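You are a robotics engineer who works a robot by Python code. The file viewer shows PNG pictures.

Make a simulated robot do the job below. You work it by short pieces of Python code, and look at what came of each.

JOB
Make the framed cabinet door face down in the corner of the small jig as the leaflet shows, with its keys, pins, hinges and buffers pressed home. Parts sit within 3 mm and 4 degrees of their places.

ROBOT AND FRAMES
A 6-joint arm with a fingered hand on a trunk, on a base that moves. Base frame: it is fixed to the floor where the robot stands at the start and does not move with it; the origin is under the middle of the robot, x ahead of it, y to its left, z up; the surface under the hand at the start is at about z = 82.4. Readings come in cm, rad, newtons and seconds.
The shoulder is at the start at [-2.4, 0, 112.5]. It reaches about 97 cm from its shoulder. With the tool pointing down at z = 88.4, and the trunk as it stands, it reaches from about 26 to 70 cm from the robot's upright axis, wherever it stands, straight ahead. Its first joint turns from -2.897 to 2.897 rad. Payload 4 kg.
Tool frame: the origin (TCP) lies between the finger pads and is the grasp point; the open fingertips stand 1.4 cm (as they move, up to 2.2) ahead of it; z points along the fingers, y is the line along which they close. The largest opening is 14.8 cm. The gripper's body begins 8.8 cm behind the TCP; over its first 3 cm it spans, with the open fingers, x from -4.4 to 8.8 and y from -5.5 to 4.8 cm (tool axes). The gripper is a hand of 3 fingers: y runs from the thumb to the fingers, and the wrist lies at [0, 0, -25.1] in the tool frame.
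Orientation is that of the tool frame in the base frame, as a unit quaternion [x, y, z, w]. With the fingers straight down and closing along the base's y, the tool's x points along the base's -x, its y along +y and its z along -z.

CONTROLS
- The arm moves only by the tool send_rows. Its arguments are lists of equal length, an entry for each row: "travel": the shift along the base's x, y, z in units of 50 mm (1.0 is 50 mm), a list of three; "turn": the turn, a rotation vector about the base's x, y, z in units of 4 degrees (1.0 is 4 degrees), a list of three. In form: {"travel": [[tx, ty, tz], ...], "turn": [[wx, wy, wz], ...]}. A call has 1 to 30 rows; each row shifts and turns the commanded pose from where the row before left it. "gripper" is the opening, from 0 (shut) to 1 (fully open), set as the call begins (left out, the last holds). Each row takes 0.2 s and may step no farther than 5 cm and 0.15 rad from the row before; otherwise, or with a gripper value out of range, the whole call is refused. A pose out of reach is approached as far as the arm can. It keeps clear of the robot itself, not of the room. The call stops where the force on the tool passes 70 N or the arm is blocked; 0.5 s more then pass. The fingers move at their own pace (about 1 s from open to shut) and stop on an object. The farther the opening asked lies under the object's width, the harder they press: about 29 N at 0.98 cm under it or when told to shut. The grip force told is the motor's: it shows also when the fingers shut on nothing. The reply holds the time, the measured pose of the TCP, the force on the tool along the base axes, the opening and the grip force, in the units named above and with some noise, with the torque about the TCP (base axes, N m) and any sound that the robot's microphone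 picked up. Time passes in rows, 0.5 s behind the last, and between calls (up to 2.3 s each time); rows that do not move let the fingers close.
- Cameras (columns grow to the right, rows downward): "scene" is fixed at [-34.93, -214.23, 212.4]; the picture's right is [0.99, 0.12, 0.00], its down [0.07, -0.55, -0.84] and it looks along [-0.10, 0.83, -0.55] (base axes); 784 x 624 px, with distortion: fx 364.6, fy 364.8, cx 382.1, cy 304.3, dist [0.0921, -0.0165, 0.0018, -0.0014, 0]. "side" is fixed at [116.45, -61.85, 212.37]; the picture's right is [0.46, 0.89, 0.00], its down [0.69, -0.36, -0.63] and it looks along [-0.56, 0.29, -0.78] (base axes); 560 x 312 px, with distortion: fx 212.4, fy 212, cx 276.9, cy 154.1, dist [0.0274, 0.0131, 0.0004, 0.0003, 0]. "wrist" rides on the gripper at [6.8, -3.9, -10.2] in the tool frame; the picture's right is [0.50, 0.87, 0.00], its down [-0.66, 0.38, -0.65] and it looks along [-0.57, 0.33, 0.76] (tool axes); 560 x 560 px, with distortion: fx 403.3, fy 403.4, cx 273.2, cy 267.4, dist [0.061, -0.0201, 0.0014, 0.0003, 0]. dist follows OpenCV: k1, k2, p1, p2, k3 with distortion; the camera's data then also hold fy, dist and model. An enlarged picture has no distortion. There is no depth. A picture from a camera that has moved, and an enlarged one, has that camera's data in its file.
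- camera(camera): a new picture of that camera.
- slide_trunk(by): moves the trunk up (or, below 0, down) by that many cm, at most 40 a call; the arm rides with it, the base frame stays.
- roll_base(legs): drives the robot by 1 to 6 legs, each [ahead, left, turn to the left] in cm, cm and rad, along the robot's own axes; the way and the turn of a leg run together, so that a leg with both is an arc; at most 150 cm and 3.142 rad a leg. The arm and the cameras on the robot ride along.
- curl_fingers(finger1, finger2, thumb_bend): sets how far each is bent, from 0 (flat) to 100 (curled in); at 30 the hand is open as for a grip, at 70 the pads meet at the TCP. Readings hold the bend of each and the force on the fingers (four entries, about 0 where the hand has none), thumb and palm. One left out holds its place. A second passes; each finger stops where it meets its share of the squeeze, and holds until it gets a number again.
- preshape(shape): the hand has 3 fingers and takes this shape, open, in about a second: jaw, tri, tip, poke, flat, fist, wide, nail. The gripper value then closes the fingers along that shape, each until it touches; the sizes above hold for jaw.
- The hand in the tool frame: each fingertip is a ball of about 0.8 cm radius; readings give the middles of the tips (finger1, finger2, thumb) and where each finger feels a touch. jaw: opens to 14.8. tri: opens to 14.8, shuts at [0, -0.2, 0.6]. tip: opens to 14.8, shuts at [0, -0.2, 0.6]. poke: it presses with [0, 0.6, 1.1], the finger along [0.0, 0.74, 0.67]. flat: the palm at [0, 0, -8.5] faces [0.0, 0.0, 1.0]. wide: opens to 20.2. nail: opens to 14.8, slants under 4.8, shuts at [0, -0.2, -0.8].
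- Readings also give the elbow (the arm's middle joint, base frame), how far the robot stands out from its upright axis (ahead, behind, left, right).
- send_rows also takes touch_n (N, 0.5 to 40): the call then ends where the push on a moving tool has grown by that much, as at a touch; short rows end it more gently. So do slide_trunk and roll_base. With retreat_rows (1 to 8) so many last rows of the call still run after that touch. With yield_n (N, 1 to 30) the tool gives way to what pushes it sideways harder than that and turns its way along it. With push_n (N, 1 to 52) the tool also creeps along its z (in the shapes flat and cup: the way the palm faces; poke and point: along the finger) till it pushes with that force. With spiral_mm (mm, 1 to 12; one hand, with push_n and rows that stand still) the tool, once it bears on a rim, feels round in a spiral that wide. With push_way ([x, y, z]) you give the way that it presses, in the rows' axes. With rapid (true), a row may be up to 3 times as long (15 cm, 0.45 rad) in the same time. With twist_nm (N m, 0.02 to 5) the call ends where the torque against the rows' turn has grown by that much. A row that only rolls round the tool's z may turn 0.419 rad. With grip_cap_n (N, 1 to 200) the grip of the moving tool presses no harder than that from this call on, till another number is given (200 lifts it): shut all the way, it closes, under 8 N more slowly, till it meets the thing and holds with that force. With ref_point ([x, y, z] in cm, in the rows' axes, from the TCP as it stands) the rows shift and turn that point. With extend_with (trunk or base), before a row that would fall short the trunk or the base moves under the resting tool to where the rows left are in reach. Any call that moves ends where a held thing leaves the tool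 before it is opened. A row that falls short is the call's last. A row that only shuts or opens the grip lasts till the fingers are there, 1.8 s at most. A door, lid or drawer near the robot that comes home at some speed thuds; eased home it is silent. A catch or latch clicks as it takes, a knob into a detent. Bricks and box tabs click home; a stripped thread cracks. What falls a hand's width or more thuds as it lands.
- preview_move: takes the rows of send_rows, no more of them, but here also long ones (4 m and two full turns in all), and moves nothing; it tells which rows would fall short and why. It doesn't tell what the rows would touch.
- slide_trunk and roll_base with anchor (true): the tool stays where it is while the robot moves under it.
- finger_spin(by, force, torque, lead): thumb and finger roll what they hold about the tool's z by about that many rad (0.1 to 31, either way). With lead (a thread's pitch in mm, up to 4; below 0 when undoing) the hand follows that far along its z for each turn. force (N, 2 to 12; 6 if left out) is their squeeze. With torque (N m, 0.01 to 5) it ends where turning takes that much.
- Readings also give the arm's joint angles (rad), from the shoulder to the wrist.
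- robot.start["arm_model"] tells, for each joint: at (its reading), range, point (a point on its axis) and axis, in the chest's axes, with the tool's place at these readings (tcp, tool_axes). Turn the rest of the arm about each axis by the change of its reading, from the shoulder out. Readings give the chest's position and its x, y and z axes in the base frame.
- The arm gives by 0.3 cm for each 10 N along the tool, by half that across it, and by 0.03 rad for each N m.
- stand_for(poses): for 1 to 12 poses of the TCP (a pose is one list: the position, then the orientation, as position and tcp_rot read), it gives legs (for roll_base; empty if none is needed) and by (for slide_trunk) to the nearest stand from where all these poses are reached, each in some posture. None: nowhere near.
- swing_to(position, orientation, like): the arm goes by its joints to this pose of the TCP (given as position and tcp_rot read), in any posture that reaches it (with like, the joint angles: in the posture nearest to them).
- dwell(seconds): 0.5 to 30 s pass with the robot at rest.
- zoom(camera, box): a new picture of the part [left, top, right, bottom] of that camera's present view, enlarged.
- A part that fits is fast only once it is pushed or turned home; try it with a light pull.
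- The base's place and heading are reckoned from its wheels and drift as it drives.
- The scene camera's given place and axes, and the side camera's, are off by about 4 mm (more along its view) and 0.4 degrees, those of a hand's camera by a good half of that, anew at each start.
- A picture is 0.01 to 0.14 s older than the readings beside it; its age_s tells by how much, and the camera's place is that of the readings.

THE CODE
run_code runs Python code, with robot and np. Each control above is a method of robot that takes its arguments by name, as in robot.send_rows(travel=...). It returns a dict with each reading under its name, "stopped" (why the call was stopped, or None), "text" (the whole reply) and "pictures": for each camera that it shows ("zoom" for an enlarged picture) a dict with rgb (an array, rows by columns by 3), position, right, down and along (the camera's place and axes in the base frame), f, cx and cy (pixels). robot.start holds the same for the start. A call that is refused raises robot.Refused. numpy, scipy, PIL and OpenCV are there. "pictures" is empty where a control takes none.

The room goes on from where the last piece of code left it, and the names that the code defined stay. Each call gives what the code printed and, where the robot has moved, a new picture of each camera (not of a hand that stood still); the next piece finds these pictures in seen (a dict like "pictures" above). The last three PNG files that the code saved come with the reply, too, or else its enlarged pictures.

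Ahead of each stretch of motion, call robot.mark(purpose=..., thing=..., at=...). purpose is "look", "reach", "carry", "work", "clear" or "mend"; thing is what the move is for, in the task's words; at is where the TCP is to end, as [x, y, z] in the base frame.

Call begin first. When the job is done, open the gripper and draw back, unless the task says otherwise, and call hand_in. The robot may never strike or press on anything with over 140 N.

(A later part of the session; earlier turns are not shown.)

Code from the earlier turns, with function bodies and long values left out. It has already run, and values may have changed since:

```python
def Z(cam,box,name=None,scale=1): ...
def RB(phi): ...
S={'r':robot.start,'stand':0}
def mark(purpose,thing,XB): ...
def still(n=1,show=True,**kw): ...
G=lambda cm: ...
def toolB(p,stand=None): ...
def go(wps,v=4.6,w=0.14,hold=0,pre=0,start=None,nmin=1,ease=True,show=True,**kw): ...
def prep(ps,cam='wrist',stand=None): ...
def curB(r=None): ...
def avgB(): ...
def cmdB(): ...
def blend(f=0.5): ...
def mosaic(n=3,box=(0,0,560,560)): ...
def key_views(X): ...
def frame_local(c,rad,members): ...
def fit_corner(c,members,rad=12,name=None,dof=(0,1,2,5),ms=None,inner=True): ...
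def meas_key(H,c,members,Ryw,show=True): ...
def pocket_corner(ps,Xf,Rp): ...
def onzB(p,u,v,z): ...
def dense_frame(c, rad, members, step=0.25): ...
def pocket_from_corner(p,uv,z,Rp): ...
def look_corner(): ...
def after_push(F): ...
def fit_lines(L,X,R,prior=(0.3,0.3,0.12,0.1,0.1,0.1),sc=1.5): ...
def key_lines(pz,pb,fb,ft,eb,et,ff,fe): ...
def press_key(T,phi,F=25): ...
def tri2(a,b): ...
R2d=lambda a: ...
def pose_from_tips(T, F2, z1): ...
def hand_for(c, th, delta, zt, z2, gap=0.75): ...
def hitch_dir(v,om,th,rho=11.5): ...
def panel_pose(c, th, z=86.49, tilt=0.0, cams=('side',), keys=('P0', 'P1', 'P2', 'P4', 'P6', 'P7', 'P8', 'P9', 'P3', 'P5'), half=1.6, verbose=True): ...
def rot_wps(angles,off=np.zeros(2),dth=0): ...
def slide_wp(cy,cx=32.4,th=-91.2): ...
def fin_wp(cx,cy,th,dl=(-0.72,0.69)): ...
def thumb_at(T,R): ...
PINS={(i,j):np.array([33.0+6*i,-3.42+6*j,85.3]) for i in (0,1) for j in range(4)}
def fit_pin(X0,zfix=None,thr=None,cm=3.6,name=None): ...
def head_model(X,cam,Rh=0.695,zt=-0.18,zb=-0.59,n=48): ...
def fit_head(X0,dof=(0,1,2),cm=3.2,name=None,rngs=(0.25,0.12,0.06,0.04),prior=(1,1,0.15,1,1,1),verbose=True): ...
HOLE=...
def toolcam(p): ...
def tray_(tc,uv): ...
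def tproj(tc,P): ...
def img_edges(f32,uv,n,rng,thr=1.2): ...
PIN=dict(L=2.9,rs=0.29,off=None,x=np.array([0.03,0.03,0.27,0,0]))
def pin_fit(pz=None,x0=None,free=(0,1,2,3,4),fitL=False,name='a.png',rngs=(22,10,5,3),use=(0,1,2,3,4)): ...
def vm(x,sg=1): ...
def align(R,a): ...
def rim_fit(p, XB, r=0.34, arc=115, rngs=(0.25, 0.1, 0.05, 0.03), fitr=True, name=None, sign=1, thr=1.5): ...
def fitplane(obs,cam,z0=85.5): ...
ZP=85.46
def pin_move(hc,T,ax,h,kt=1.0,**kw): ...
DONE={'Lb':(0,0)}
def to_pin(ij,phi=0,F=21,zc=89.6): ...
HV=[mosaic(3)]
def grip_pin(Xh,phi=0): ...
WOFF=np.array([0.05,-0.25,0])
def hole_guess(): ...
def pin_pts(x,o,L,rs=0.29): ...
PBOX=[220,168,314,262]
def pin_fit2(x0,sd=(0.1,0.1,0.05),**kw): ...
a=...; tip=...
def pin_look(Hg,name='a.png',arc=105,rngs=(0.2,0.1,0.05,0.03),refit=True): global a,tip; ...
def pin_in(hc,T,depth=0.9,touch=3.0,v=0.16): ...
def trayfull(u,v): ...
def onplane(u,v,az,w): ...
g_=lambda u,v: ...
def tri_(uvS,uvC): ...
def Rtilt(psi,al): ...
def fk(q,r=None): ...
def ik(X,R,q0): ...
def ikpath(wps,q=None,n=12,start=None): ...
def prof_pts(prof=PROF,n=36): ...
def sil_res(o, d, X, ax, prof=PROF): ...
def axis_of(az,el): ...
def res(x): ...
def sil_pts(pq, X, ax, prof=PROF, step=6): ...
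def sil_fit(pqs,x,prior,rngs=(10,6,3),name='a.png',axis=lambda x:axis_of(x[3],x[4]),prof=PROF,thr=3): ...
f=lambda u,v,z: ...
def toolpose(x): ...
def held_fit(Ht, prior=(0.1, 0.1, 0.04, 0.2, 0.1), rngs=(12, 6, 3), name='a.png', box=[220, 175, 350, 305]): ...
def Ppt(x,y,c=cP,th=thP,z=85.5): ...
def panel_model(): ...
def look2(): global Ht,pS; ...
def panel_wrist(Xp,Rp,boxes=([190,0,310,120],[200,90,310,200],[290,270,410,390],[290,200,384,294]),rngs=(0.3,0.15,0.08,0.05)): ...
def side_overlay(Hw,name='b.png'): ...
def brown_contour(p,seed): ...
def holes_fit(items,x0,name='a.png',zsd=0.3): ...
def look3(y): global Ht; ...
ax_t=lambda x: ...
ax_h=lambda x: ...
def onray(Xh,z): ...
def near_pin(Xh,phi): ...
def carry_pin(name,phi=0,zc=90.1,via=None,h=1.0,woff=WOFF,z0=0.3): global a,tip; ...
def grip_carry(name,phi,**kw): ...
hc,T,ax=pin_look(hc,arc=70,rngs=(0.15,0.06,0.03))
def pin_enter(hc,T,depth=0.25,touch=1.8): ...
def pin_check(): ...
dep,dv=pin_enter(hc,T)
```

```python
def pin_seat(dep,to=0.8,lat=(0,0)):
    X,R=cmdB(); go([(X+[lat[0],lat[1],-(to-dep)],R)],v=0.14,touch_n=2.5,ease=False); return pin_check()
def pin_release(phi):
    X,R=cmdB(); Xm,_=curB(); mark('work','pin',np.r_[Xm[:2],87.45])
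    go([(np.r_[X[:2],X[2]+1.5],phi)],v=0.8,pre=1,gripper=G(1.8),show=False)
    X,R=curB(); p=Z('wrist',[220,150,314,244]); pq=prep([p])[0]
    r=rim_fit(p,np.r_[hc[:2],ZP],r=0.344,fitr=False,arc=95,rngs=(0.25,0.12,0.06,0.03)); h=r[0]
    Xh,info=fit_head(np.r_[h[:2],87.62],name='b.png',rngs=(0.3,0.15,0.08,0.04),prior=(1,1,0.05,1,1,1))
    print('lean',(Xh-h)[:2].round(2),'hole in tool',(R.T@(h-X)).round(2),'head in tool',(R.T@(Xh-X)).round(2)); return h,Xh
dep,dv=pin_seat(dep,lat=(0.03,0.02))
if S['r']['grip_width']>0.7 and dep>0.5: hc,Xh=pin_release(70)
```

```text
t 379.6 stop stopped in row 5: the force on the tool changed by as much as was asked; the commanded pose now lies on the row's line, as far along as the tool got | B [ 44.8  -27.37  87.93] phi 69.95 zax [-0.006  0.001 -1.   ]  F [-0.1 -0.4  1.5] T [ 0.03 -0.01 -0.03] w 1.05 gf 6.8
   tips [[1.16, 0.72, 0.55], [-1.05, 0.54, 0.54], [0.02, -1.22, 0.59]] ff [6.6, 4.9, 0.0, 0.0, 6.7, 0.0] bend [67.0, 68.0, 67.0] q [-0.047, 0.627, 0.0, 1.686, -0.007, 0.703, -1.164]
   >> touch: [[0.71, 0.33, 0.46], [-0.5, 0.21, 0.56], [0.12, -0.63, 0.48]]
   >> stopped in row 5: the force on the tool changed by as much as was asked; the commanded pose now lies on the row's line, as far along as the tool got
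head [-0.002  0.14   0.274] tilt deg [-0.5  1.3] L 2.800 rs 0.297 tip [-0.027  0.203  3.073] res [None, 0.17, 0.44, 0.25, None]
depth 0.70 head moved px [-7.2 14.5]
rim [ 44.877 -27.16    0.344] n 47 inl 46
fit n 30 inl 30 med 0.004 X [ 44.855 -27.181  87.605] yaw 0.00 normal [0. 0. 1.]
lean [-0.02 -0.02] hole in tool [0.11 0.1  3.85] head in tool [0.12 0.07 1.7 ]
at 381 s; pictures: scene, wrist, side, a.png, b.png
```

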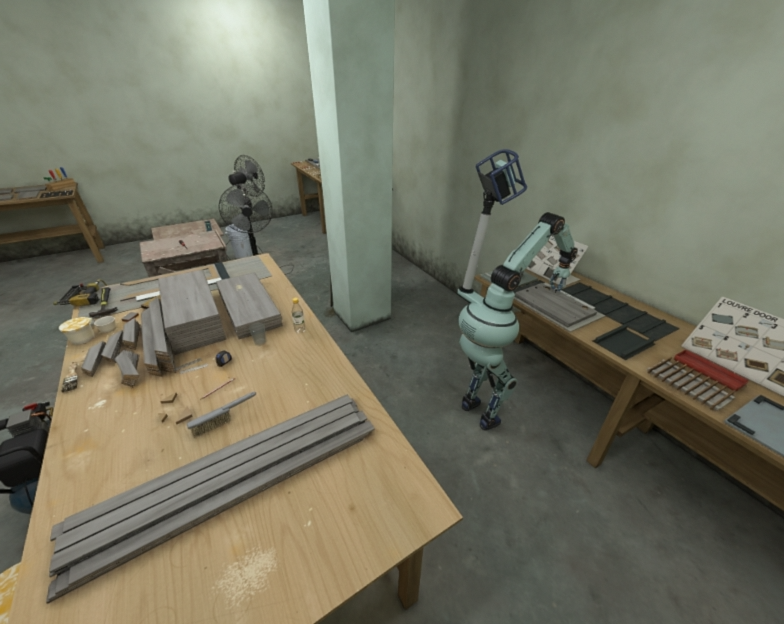

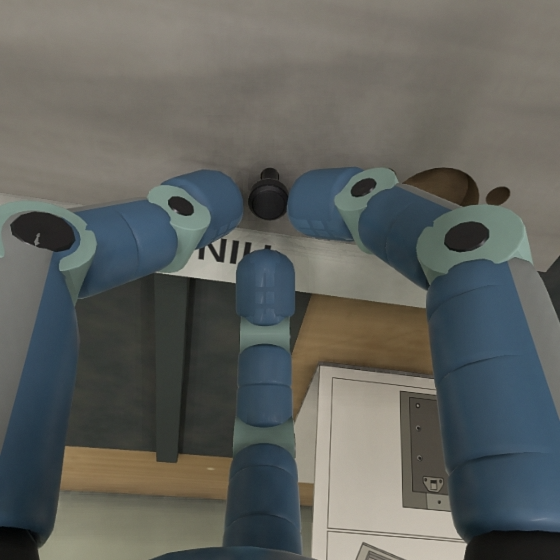

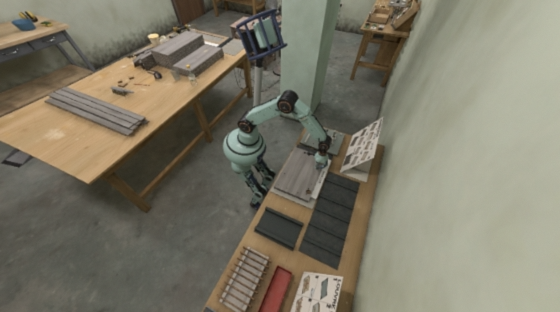

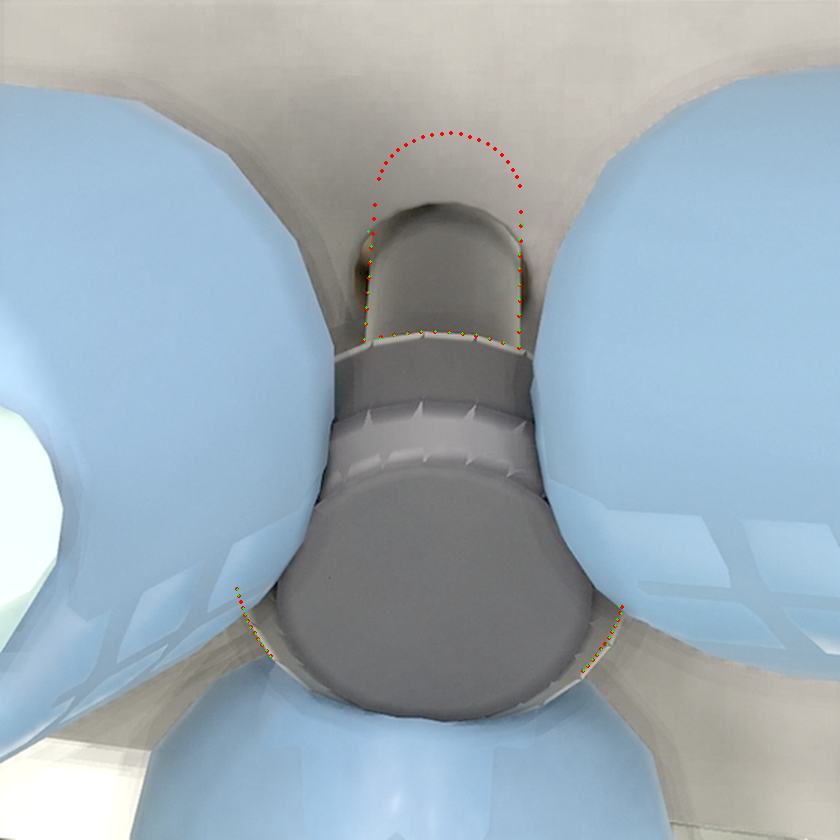

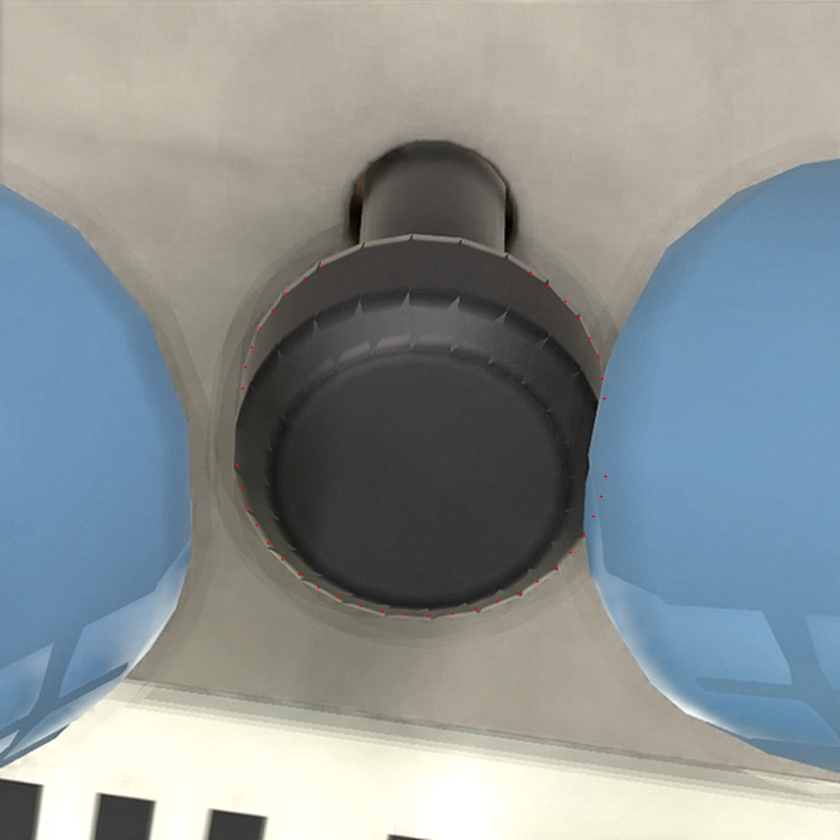

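```python
def pin_press(h,n=10):
    X,R=cmdB(); Xm,Rm=curB(); d=np.r_[(h-Rm@np.array([0.03,0.08,0])-Xm)[:2],0]
    r=go([(X+d,R)],nmin=1,hold=n,gripper=0,grip_cap_n=12,push_n=25,push_way=[0,0,-1]); return 'snap' in r['text']
ok=pin_press(hc); print(ok)
```

```text
t 384.2 stop None | B [ 44.64 -27.34  87.4 ] phi 70.32 zax [ 0.003 -0.002 -1.   ]  F [-4.4  1.3 24.2] T [-0.03  0.08 -0.01] w 0.0 gf 5.2
   tips [[0.73, 0.61, 0.53], [-0.62, 0.48, 0.56], [0.01, -0.49, 0.61]] ff [11.0, 0.0, 0.0, 0.1, 23.4, 0.0] bend [69.0, 70.0, 70.0] q [-0.049, 0.639, 0.0, 1.688, -0.014, 0.682, -1.162]
   >> mean force: [-1.4, -1.04, 14.51]
   >> touch: [[0.54, 0.37, 1.27], -, [0.06, -0.44, 1.2]]
   >> heard: snap
True
at 384 s; pictures: scene, wrist, side
```

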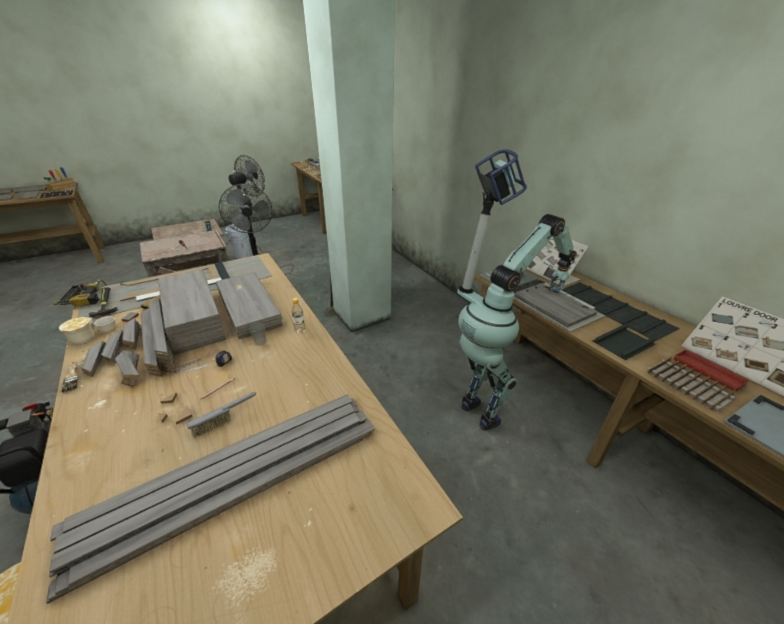

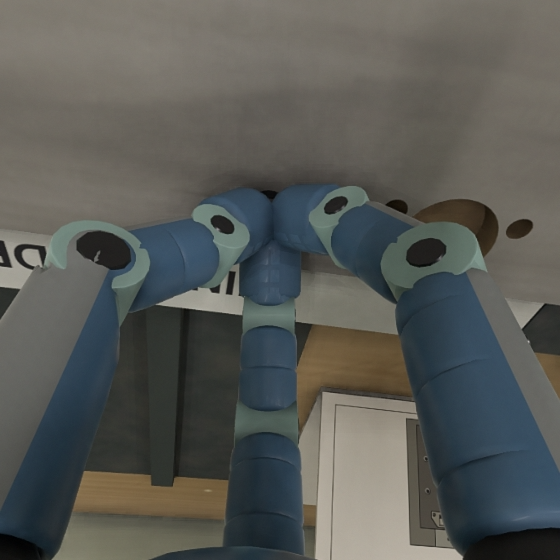

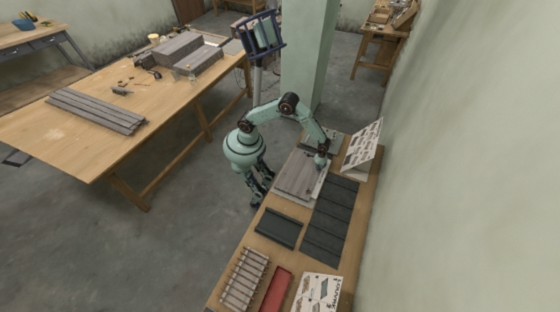

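```python
DONE['Ha']=(0,1)
Xh,info=to_pin((0,2),phi=70,F=24)
HV.append(mosaic(3))
assert info['inl']>20 and np.linalg.norm(Xh-PINS[(0,2)])<0.7
Xh,e=near_pin(Xh,70)
```

```text
t 386.9 stop None | B [33.04  8.58 87.67] phi 69.79 zax [ 0.     0.001 -1.   ]  err [ 0.04 -0.   -0.03] [ 1.  -0.1 -3.8] F [ 0.4 -0.6 -0.9] T [ 0.04 -0.03  0.01] w 2.73 gf 0.0
   tips [[1.92, 1.11, 0.63], [-1.93, 1.14, 0.58], [0.01, -2.19, 0.61]] ff [0.0, 0.0, 0.1, 0.1, 0.1, 0.0] bend [62.0, 63.0, 63.0] q [-0.747, 0.733, 0.0, 1.546, -0.127, 0.768, -0.379]
fit n 35 inl 35 med 0.002 X [33.063  8.759 85.313] yaw 0.00 normal [0. 0. 1.]
fit n 29 inl 29 med 0.003 X [33.058  8.672 85.163] yaw 0.00 normal [0. 0. 1.]
at [33.02  8.55 85.37] head in tool [-0.    0.12  0.21]
at 389 s; pictures: scene, wrist, side, a.png
```

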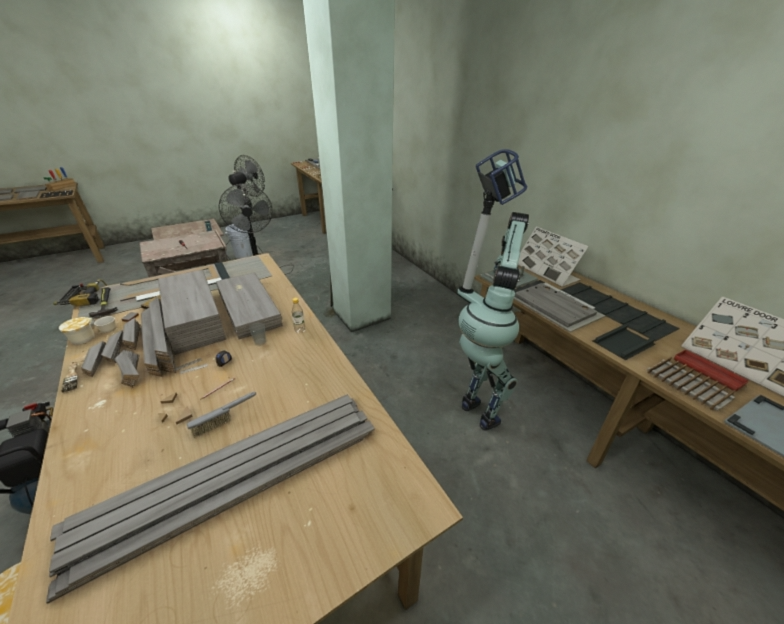

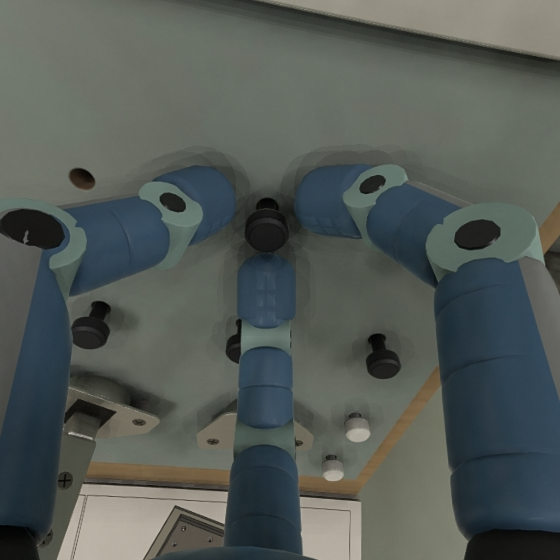

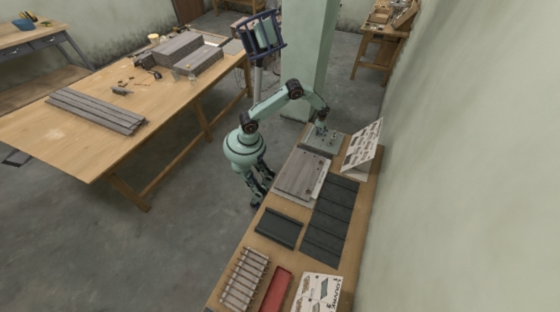

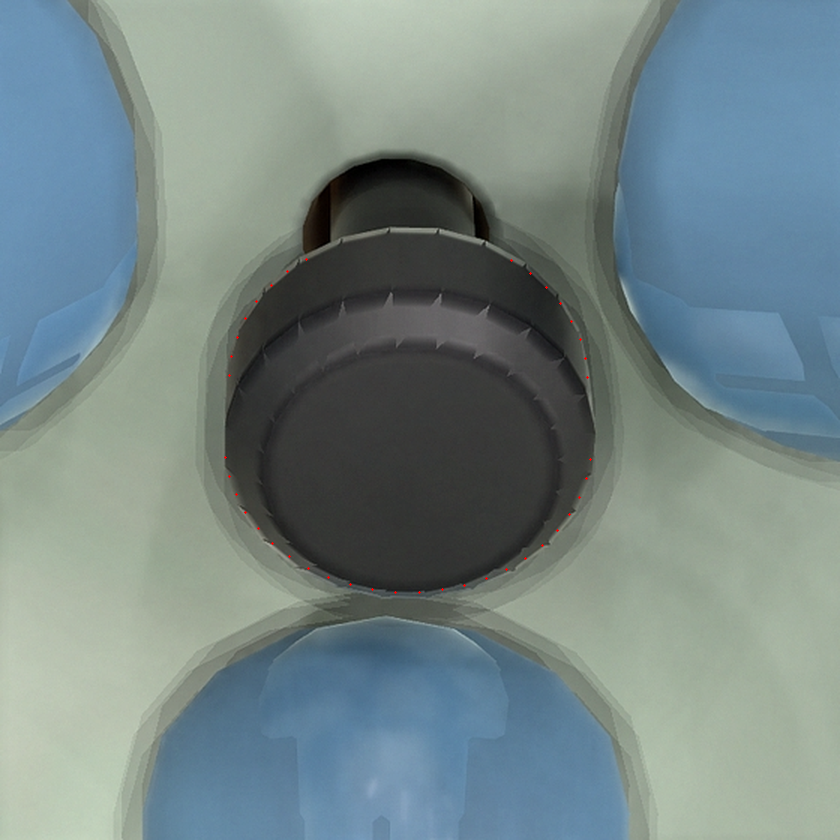

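```python
def trim(e,zt=0.37):
    X,R=cmdB(); d=R@(e-np.array([0.0,0.1,zt]))
    if abs(d[2])>0.09 or np.linalg.norm(d[:2])>0.2: go([(X+d,R)],nmin=1,show=False); print('trim',d.round(2))
trim(e)
hc,T,ax=grip_carry('Hb',70,woff=np.array([0.1,-0.15,0]))
```

```text
trim [0.01 0.02 0.16]
t 390.6 stop None | B [32.97  8.7  85.67] phi 70.17 zax [-0.     0.005 -1.   ]  err [-0.07 -0.09 -0.1 ] [5.6 0.1 2.6] F [-0.6  0.3  0. ] T [-0.01  0.03 -0.01] w 1.03 gf 7.2
   tips [[1.16, 0.71, 0.61], [-0.94, 0.6, 0.52], [0.06, -1.28, 0.59]] ff [6.2, 6.5, 0.0, 0.0, 6.3, 0.0] bend [67.0, 68.0, 67.0] q [-0.745, 0.764, 0.0, 1.55, -0.129, 0.733, -0.384]
   >> mean force: [0.13, -0.16, 0.1]
   >> touch: [[0.63, 0.47, 0.54], [-0.53, 0.33, 0.58], [0.1, -0.72, 0.56]]
t 394.7 stop None | B [ 44.78 -41.37  89.65] phi 70.23 zax [-0.002  0.006 -1.   ]  err [-0.06 -0.08  0.09] [5.8 2.2 4. ] F [-0.4  0.1 -0.2] T [ 0.   -0.01 -0.01] w 1.05 gf 7.3
   tips [[1.19, 0.67, 0.43], [-0.94, 0.6, 0.52], [0.06, -1.28, 0.59]] ff [6.3, 5.6, 0.1, 0.0, 6.6, 0.0] bend [67.0, 69.0, 67.0] q [0.218, 0.62, 0.0, 1.641, 0.047, 0.754, -1.473]
   >> touch: [[0.64, 0.28, 0.49], [-0.5, 0.34, 0.55], [0.1, -0.71, 0.62]]
head [0.029 0.071 0.321] tilt deg [-1.1  1.9] L 2.800 rs 0.297 tip [-0.027  0.166  3.119] res [1.19, 0.34, 0.22, 0.56, None]
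brown px 6515 249 353 268 353
[ 44.97429055 -41.14410153  85.46      ]
rim [ 44.976 -41.147   0.344] n 47 inl 47
hole-tip [ 0.117  0.063 -1.073] axis [ 0.028  0.031 -0.999]
at 395 s; pictures: scene, wrist, side, b.png, a.png
```

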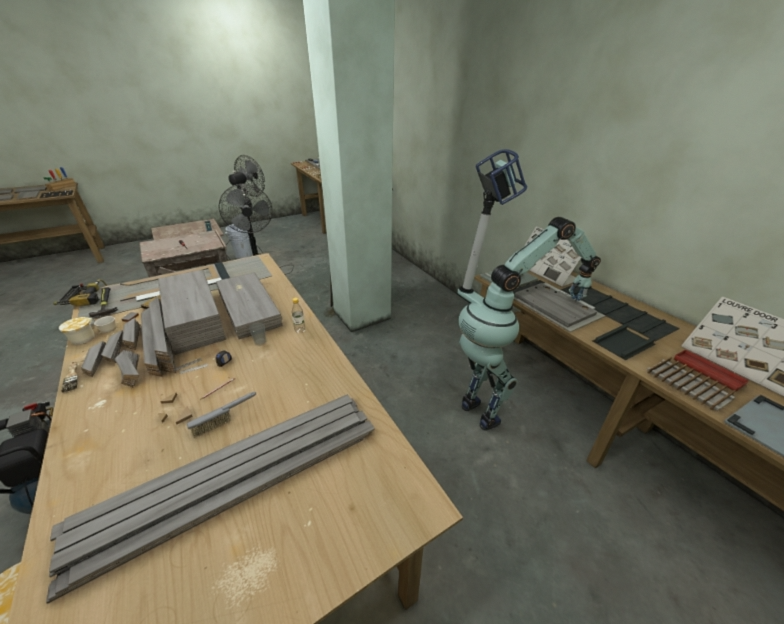

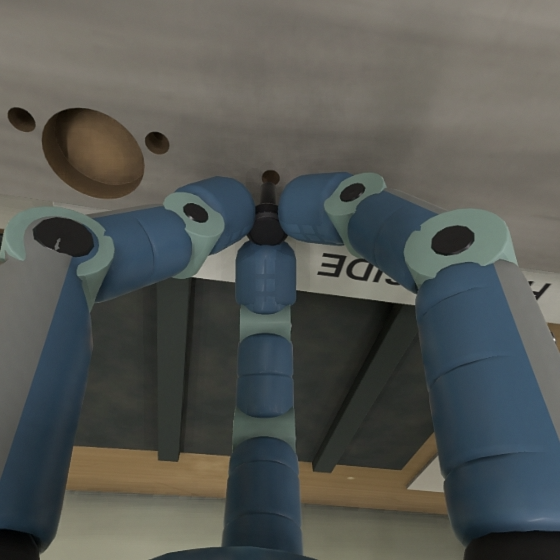

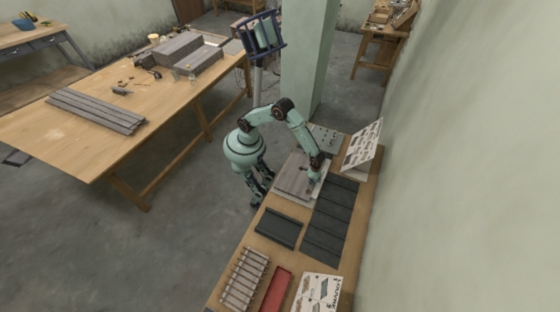

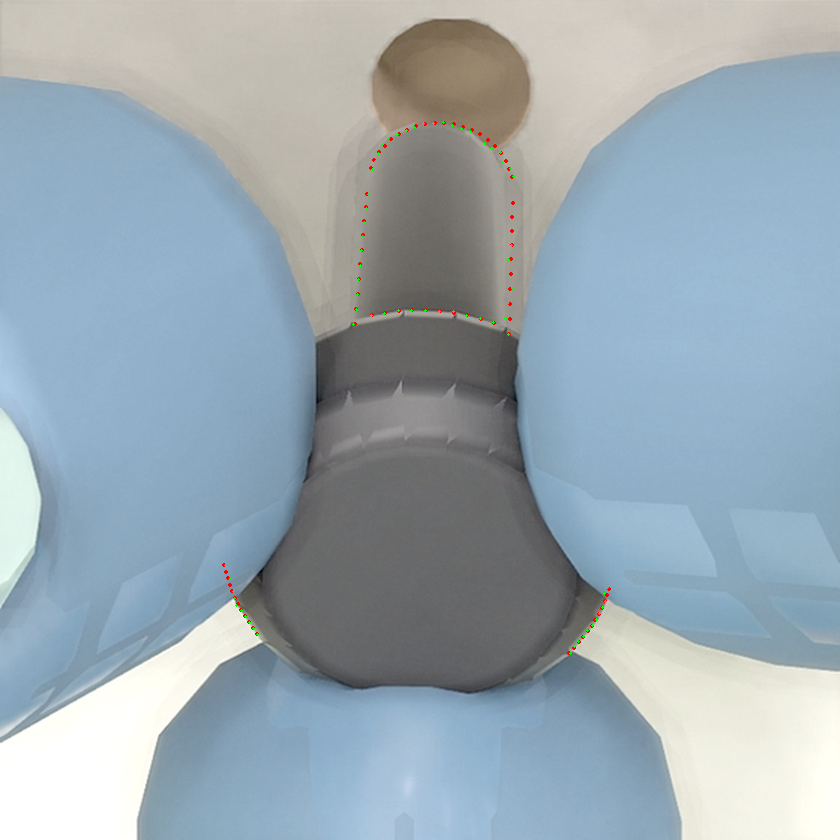

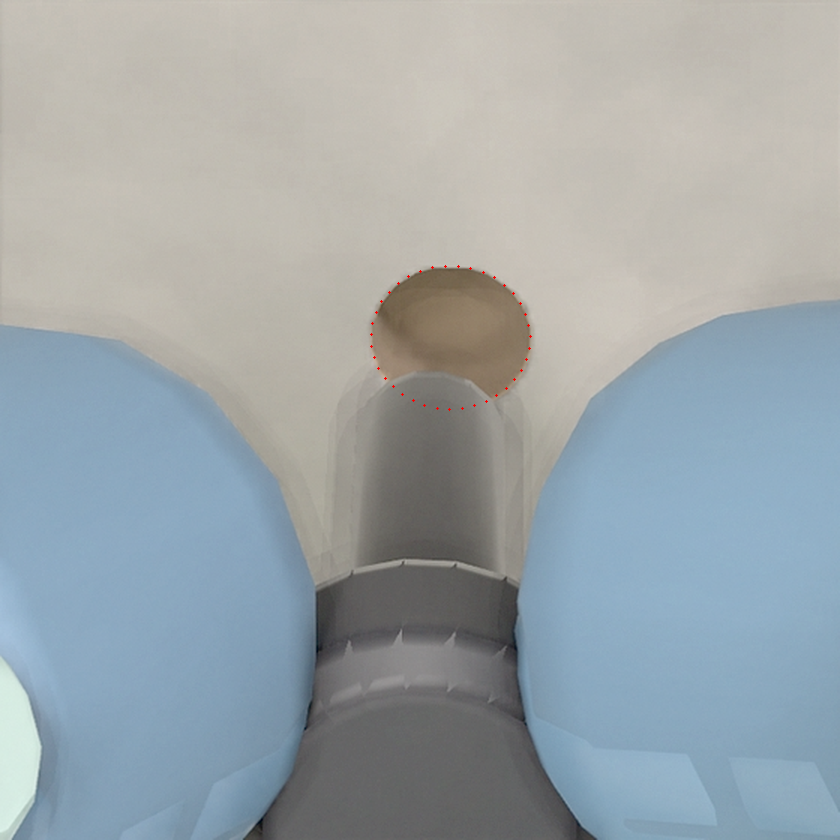

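```python
def pin_look(Hg,name='a.png',arc=105,rngs=(0.2,0.1,0.05,0.03),refit=True):
    global tip,a
    if refit:
        x,tip,a,e,K=pin_fit2(PIN['x'],sd=(0.1,0.1,0.02),name='b.png',rngs=(12,6,4,3)); PIN['x']=x[:5].copy()
    p=Z('wrist',[220,140,314,234]); X,R=toolB(p); T=X+R@tip
    r=rim_fit(p,np.r_[Hg[:2],ZP],r=0.344,fitr=False,name=name,arc=arc,rngs=rngs)
    if r is None: return None
    print('hole-tip',(r[0]-T).round(3),'axis',(R@a).round(3)); return r[0],T,R@a
pin_move(hc+[0,0.02,0],T,ax,0.27,kt=0,v=0.3,touch_n=1.5)
hc,T,ax=pin_look(hc,arc=70,rngs=(0.15,0.06,0.03),name=None)
```

```text
t 396.2 stop None | B [ 45.05 -41.15  88.82] phi 70.24 zax [-0.001  0.005 -1.   ]  err [0.1  0.13 0.01] [1.9 0.3 2.2] F [-0.3 -0.4 -0.2] T [-0.02 -0.02  0.04] w 1.05 gf 7.0
   tips [[1.19, 0.67, 0.43], [-0.94, 0.6, 0.52], [0.06, -1.28, 0.59]] ff [6.3, 5.8, 0.1, 0.0, 6.5, 0.0] bend [67.0, 69.0, 67.0] q [0.211, 0.639, 0.0, 1.634, 0.045, 0.744, -1.466]
   >> touch: [[0.71, 0.26, 0.54], [-0.57, 0.37, 0.59], [0.08, -0.72, 0.55]]
head [0.004 0.082 0.366] tilt deg [-1.4  1.2] L 2.800 rs 0.297 tip [-0.062  0.139  3.165] res [0.15, 0.48, 0.33, 0.37, None]
rim [ 44.978 -41.158   0.344] n 47 inl 45
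hole-tip [-0.169 -0.134 -0.192] axis [ 0.028  0.016 -0.999]
at 396 s; pictures: scene, wrist, side, b.png
```

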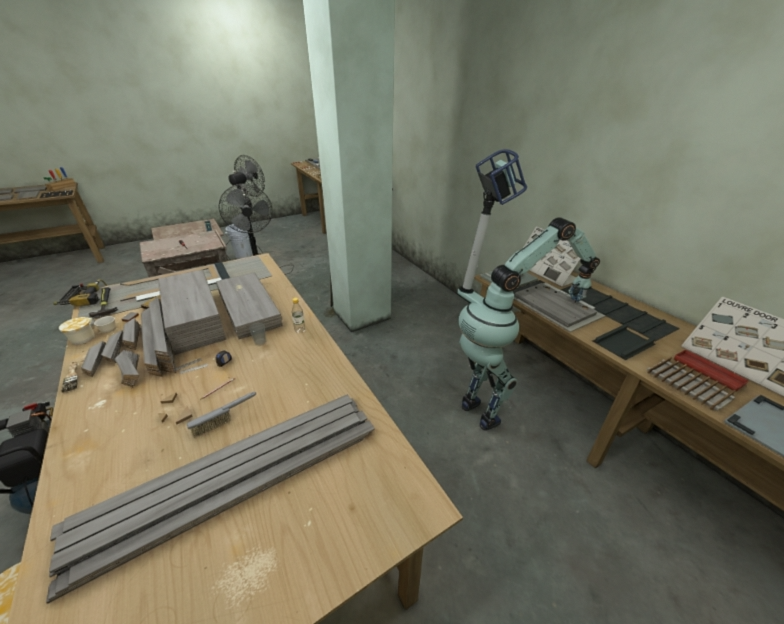

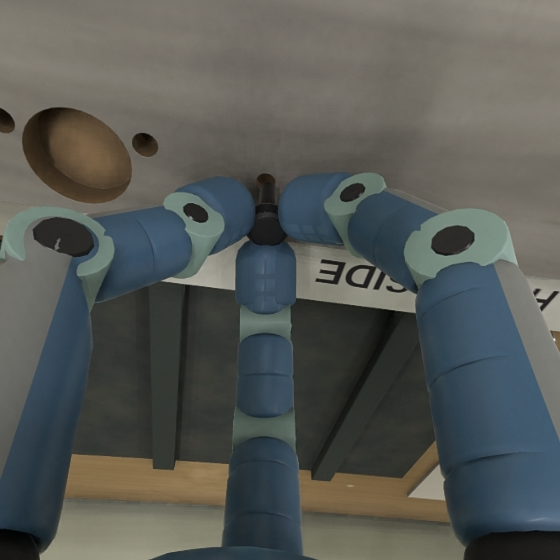

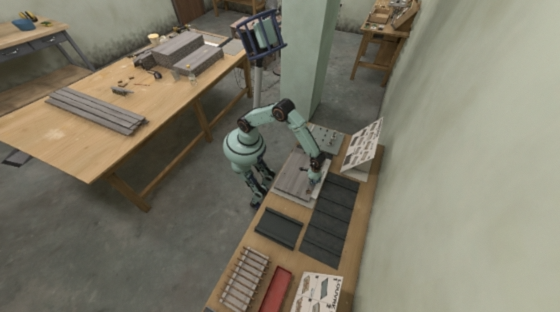

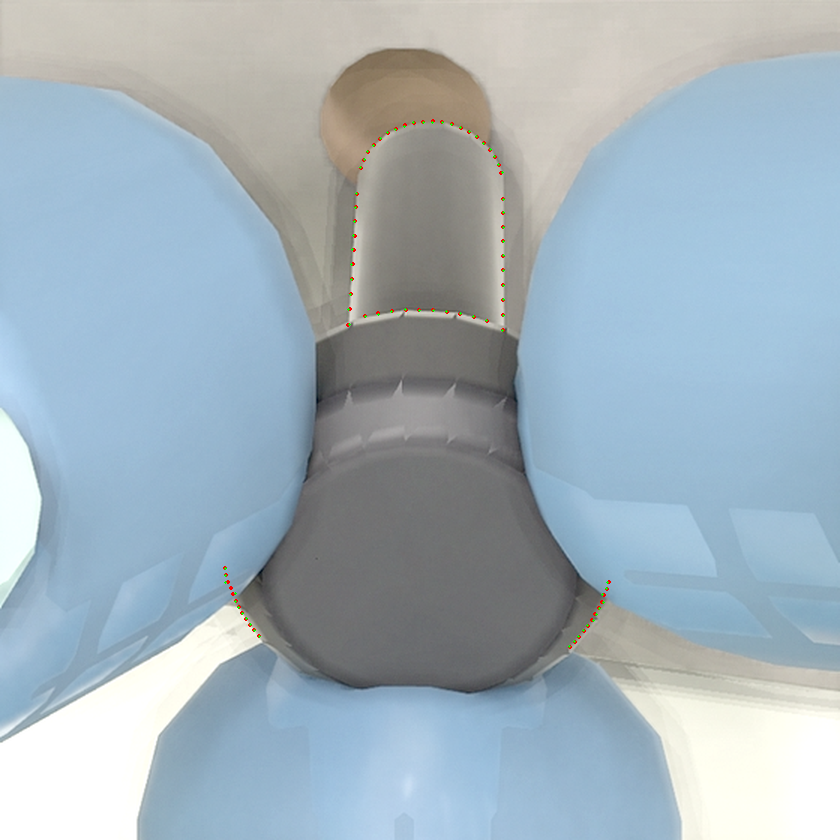

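```python
X,R=cmdB(); d=hc-T
go([(X+[d[0]*0.9,d[1]*0.9,0.04],R)],v=0.12,touch_n=1.5,ease=False)
hc,T,ax=pin_look(hc,arc=70,rngs=(0.15,0.06,0.03),name=None)
```

```text
t 396.9 stop None | B [ 44.76 -41.33  88.92] phi 70.19 zax [-0.001  0.004 -1.   ]  err [-0.03  0.06  0.08] [ 1.1 -0.5  1.2] F [-0.1 -0.4  0.2] T [ 0.02 -0.    0.  ] w 1.05 gf 6.9
   tips [[1.19, 0.67, 0.43], [-0.94, 0.6, 0.52], [0.06, -1.28, 0.59]] ff [6.3, 5.7, 0.0, 0.0, 6.6, 0.1] bend [67.0, 69.0, 67.0] q [0.216, 0.634, 0.0, 1.641, 0.047, 0.74, -1.47]
   >> touch: [[0.61, 0.27, 0.51], [-0.51, 0.33, 0.66], [0.12, -0.67, 0.65]]
head [-0.022  0.106  0.42 ] tilt deg [-1.3  0.9] L 2.800 rs 0.297 tip [-0.088  0.152  3.219] res [0.21, 0.4, 0.26, 0.46, None]
rim [ 44.915 -41.193   0.344] n 47 inl 43
hole-tip [ 0.019  0.013 -0.242] axis [ 0.027  0.011 -1.   ]
at 397 s; pictures: scene, wrist, side, b.png
```

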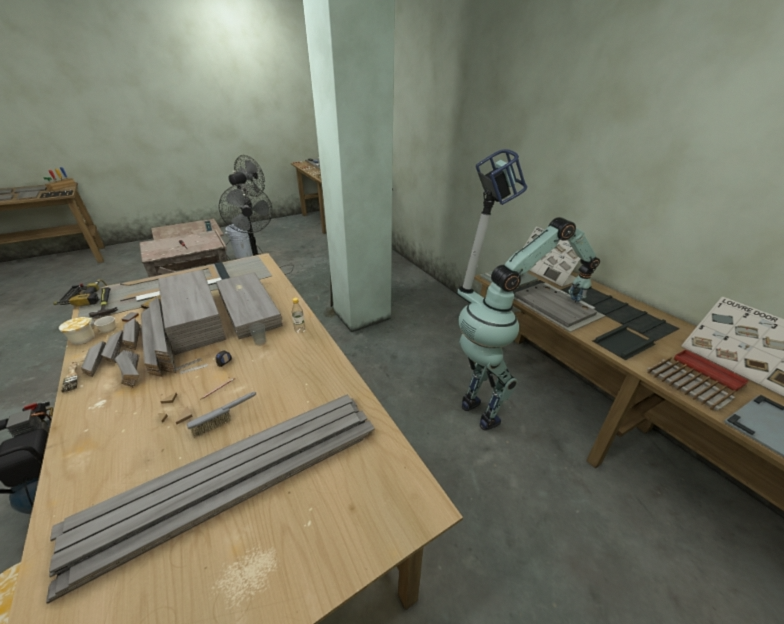

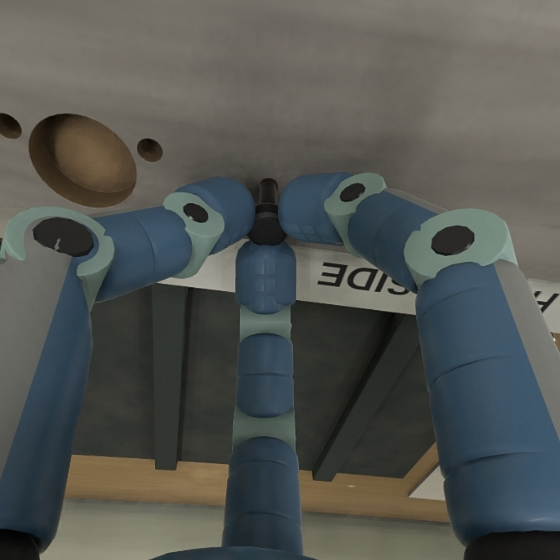

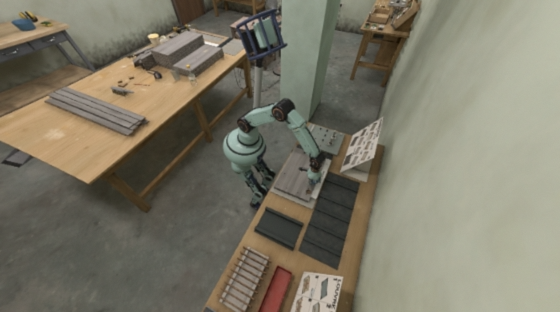

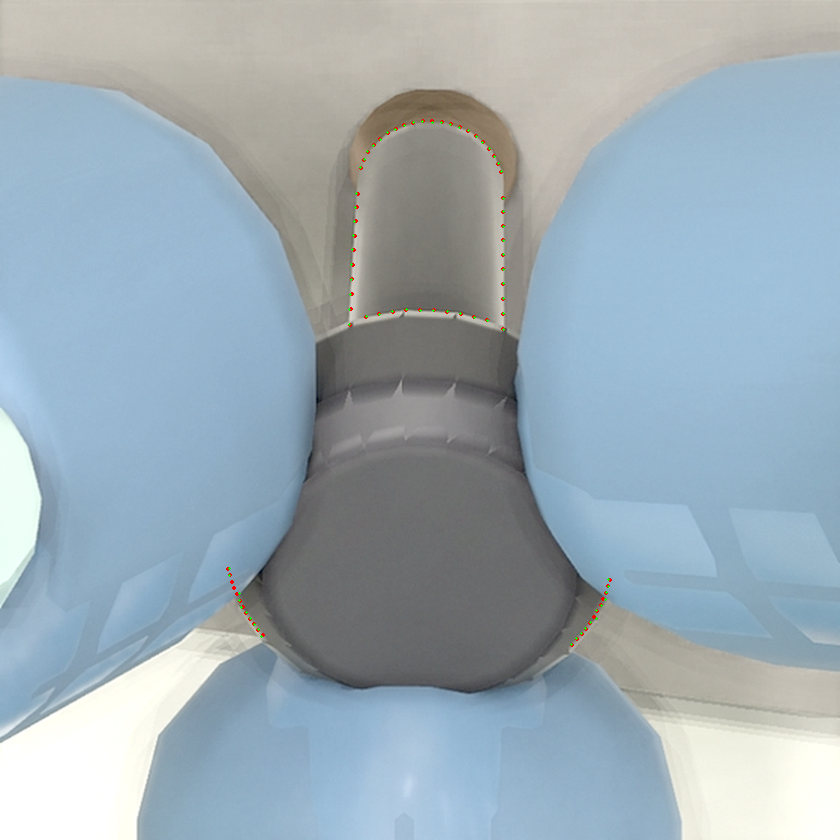

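```python
def finish_pin(phi):
    global hc,Xh
    dep,dv=pin_enter(hc,T)
    if np.linalg.norm(dv)>14 or dep<0.1 or S['r']['stopped']: print('CHECK'); return False
    dep,dv=pin_seat(dep,to=0.76,lat=ax[:2]*2.0)
    if S['r']['grip_width']<0.7 or dep<0.5: print('CHECK2'); return False
    hc,Xh=pin_release(phi)
    if np.linalg.norm((Xh-hc)[:2])>0.22: print('LEAN'); return False
    return pin_press(hc)
ok=finish_pin(70); print(ok)
```

```text
t 397.9 stop None | B [ 44.77 -41.24  88.44] phi 70.17 zax [-0.001  0.004 -1.   ]  err [-0.04  0.15  0.09] [ 0.9 -0.6  0.9] F [-0.1 -0.1 -0.3] T [-0.04 -0.02  0.04] w 1.06 gf 6.7
   tips [[1.19, 0.67, 0.43], [-0.94, 0.6, 0.52], [0.06, -1.28, 0.59]] ff [6.3, 5.9, 0.1, 0.1, 6.6, 0.0] bend [67.0, 69.0, 67.0] q [0.215, 0.641, 0.0, 1.641, 0.047, 0.733, -1.47]
   >> touch: [[0.68, 0.3, 0.51], [-0.53, 0.28, 0.66], [0.15, -0.65, 0.6]]
head [-0.019  0.105  0.403] tilt deg [-0.3  0.2] L 2.800 rs 0.297 tip [-0.032  0.116  3.203] res [None, 0.16, 0.19, 0.42, None]
depth 0.24 head moved px [-0.   1.3]
t 399.5 stop stopped in row 4: the force on the tool changed by as much as was asked; the commanded pose now lies on the row's line, as far along as the tool got | B [ 44.96 -41.26  87.95] phi 70.30 zax [-0.002  0.004 -1.   ]  F [-0.7 -0.4  1.8] T [ 0.02  0.01 -0.03] w 1.08 gf 6.5
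   tips [[1.19, 0.67, 0.43], [-0.98, 0.49, 0.58], [-0.02, -1.23, 0.49]] ff [6.8, 5.6, 0.1, 0.0, 7.4, 0.0] bend [67.0, 68.0, 67.0] q [0.213, 0.653, 0.0, 1.634, 0.047, 0.728, -1.468]
   >> touch: [[0.68, 0.3, 0.48], [-0.48, 0.31, 0.57], [0.15, -0.71, 0.53]]
   >> stopped in row 4: the force on the tool changed by as much as was asked; the commanded pose now lies on the row's line, as far along as the tool got
head [-0.033  0.112  0.372] tilt deg [ 2.3 -0.6] L 2.800 rs 0.297 tip [0.081 0.083 3.169] res [None, 0.24, 0.18, 0.49, None]
depth 0.73 head moved px [-0.3  7.4]
rim [ 44.998 -41.091   0.344] n 47 inl 28
fit n 20 inl 20 med 0.003 X [ 45.104 -41.075  87.651] yaw 0.00 normal [0. 0. 1.]
lean [0.11 0.02] hole in tool [ 0.06 -0.01  4.04] head in tool [-0.03  0.05  1.85]
t 404.1 stop None | B [ 44.94 -41.26  87.33] phi 69.64 zax [ 0.001  0.002 -1.   ]  F [-4.5  2.2 23.6] T [-0.01  0.11 -0.02] w 0.02 gf 12.3
   tips [[0.74, 0.38, 0.68], [-0.53, 0.3, 0.65], [0.03, -0.68, 0.56]] ff [15.3, 14.2, 0.0, 0.0, 20.2, 0.0] bend [70.0, 70.0, 70.0] q [0.211, 0.665, 0.0, 1.634, 0.047, 0.714, -1.457]
   >> mean force: [-3.3, -0.24, 14.16]
   >> touch: [[0.66, 0.21, 1.61], [-0.46, 0.13, 1.46], [0.08, -0.67, 1.39]]
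   >> heard: snap
True
at 404 s; pictures: scene, wrist, side, a.png, b.png
```

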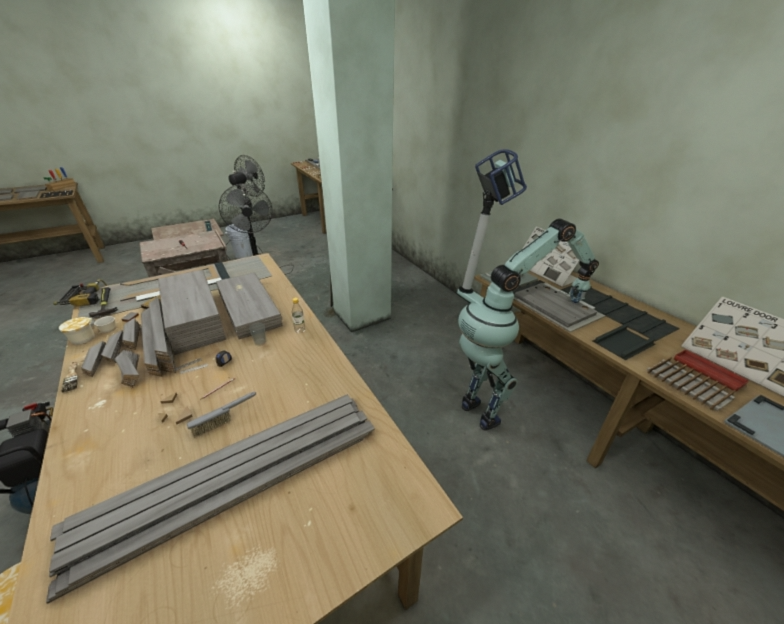

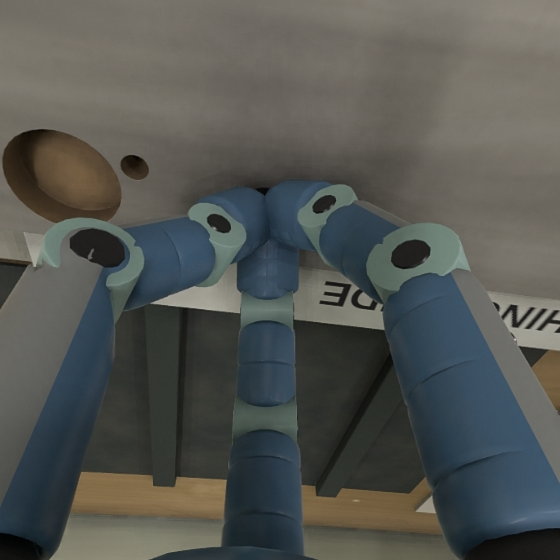

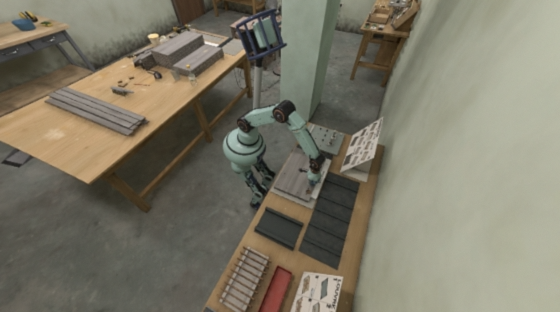

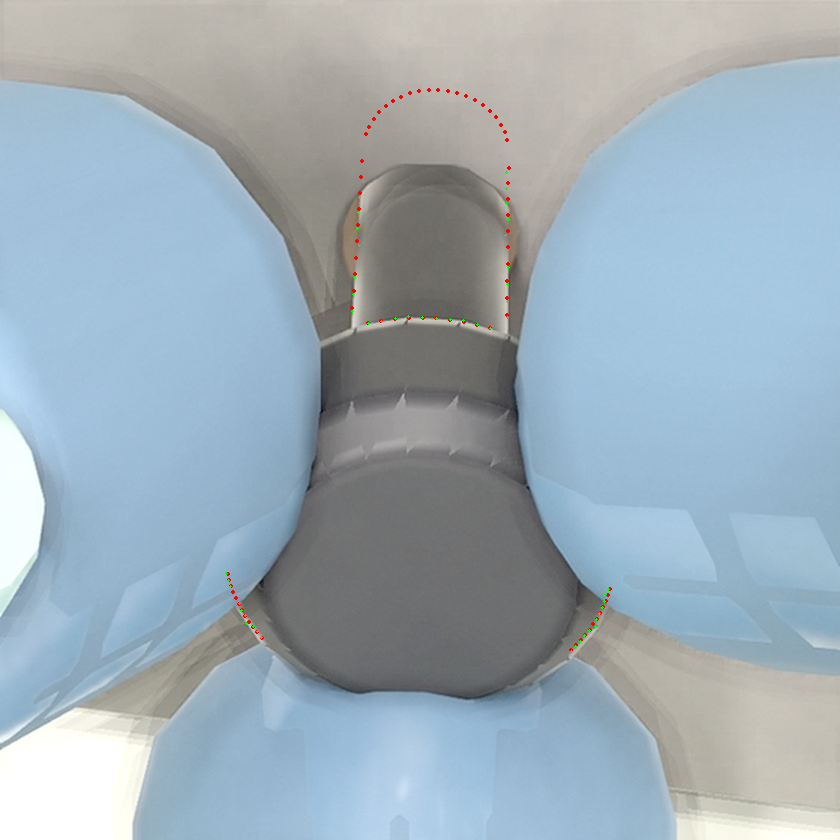

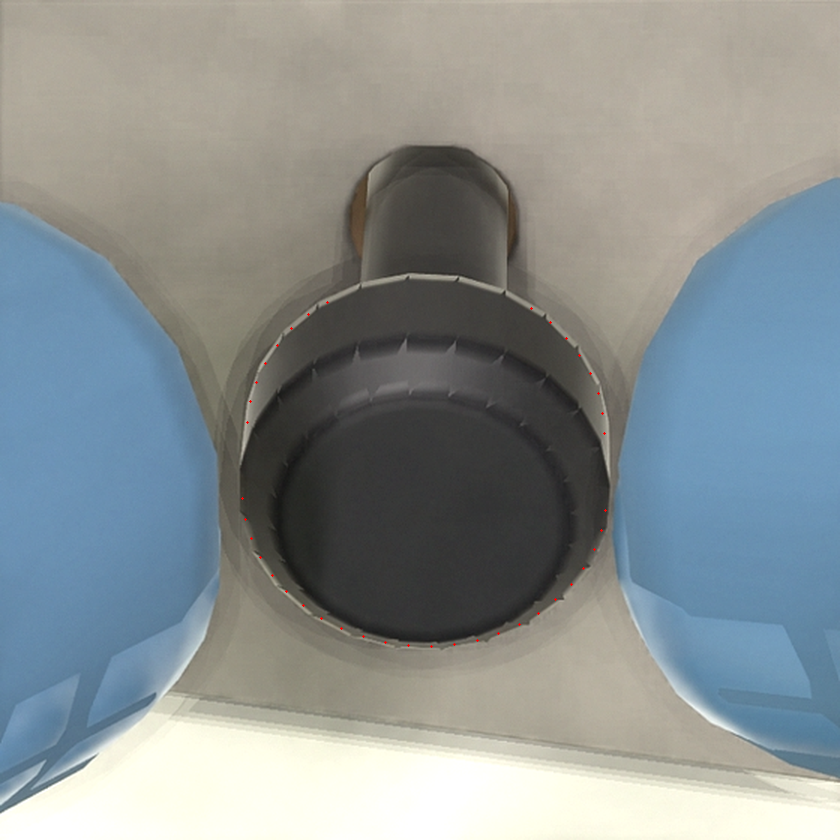

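```python
DONE['Hb']=(0,2)
def fetch(ij,name,phi,phi2=None,woff=np.array([0.15,-0.1,0]),via=None,**kw):
    global Xh,hc,T,ax
    Xh,info=to_pin(ij,phi=phi,F=24,**kw); HV.append(mosaic(3))
    assert info['inl']>18 and np.linalg.norm(Xh-PINS[ij])<0.8
    Xh,e=near_pin(Xh,phi); assert np.linalg.norm(e-[0,0.1,0.35])<0.5
    trim(e); hc,T,ax=grip_carry(name,phi if phi2 is None else phi2,woff=woff,via=via)
fetch((0,3),'Ra',70)
```

```text
t 407.9 stop None | B [33.28 14.6  87.73] phi 70.09 zax [ 0.001 -0.009 -1.   ]  err [0.28 0.02 0.03] [-8.9 -0.8  1.5] F [-0.1 -0.1 -0.4] T [-0.02  0.01 -0.02] w 2.8 gf 0.1
   tips [[1.84, 1.1, 0.61], [-1.89, 1.06, 0.59], [-0.06, -2.14, 0.62]] ff [0.1, 0.0, 0.0, 0.0, 0.0, 0.0] bend [62.0, 62.0, 62.0] q [-0.82, 0.838, 0.0, 1.335, -0.134, 0.888, -0.318]
fit n 31 inl 31 med 0.001 X [33.072 14.851 85.231] yaw 0.00 normal [0. 0. 1.]
fit n 33 inl 33 med 0.003 X [33.047 14.737 85.271] yaw 0.00 normal [0. 0. 1.]
at [32.84 14.65 85.62] head in tool [-0.17  0.15  0.35]
t 410.8 stop None | B [32.84 14.66 85.62] phi 70.10 zax [-0.001  0.006 -1.   ]  err [-0.12 -0.04 -0.01] [5.2 0.5 2. ] F [ 0.2 -0.6  0.1] T [0.01 0.   0.01] w 1.15 gf 6.7
   tips [[1.13, 0.69, 0.61], [-1.18, 0.6, 0.49], [0.01, -1.33, 0.5]] ff [6.3, 6.2, 0.0, 0.0, 6.3, 0.0] bend [68.0, 68.0, 67.0] q [-0.819, 0.864, 0.0, 1.353, -0.124, 0.834, -0.321]
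   >> mean force: [0.02, 0.2, 0.08]
   >> touch: [[0.58, 0.29, 0.63], [-0.56, 0.35, 0.5], [0.02, -0.68, 0.54]]
t 415.4 stop None | B [ 38.65 -51.57  89.83] phi 70.08 zax [-0.001  0.007 -1.   ]  err [-0.26 -0.06  0.27] [6.9 1.5 1.5] F [-0.7 -0.1  0.1] T [-0.02 -0.01  0.03] w 1.14 gf 7.5
   tips [[1.09, 0.49, 0.6], [-1.18, 0.6, 0.49], [0.01, -1.33, 0.5]] ff [5.0, 5.9, 0.1, 0.0, 6.3, 0.0] bend [68.0, 68.0, 67.0] q [0.44, 0.572, 0.0, 1.751, 0.096, 0.705, -1.73]
   >> touch: [[0.59, 0.22, 0.53], [-0.76, 0.34, 0.54], [-0.06, -0.67, 0.46]]
head [-0.223  0.078  0.264] tilt deg [-0.2  1.2] L 2.800 rs 0.297 tip [-0.233  0.138  3.063] res [0.95, 0.96, 0.31, 0.7, None]
brown px 7683 215 318 272 365
[ 39.00518703 -51.53687548  85.46      ]
rim [ 39.004 -51.537   0.344] n 47 inl 47
hole-tip [ 0.092 -0.04  -1.305] axis [ 0.009  0.026 -1.   ]
at 415 s; pictures: scene, wrist, side, b.png, a.png
```

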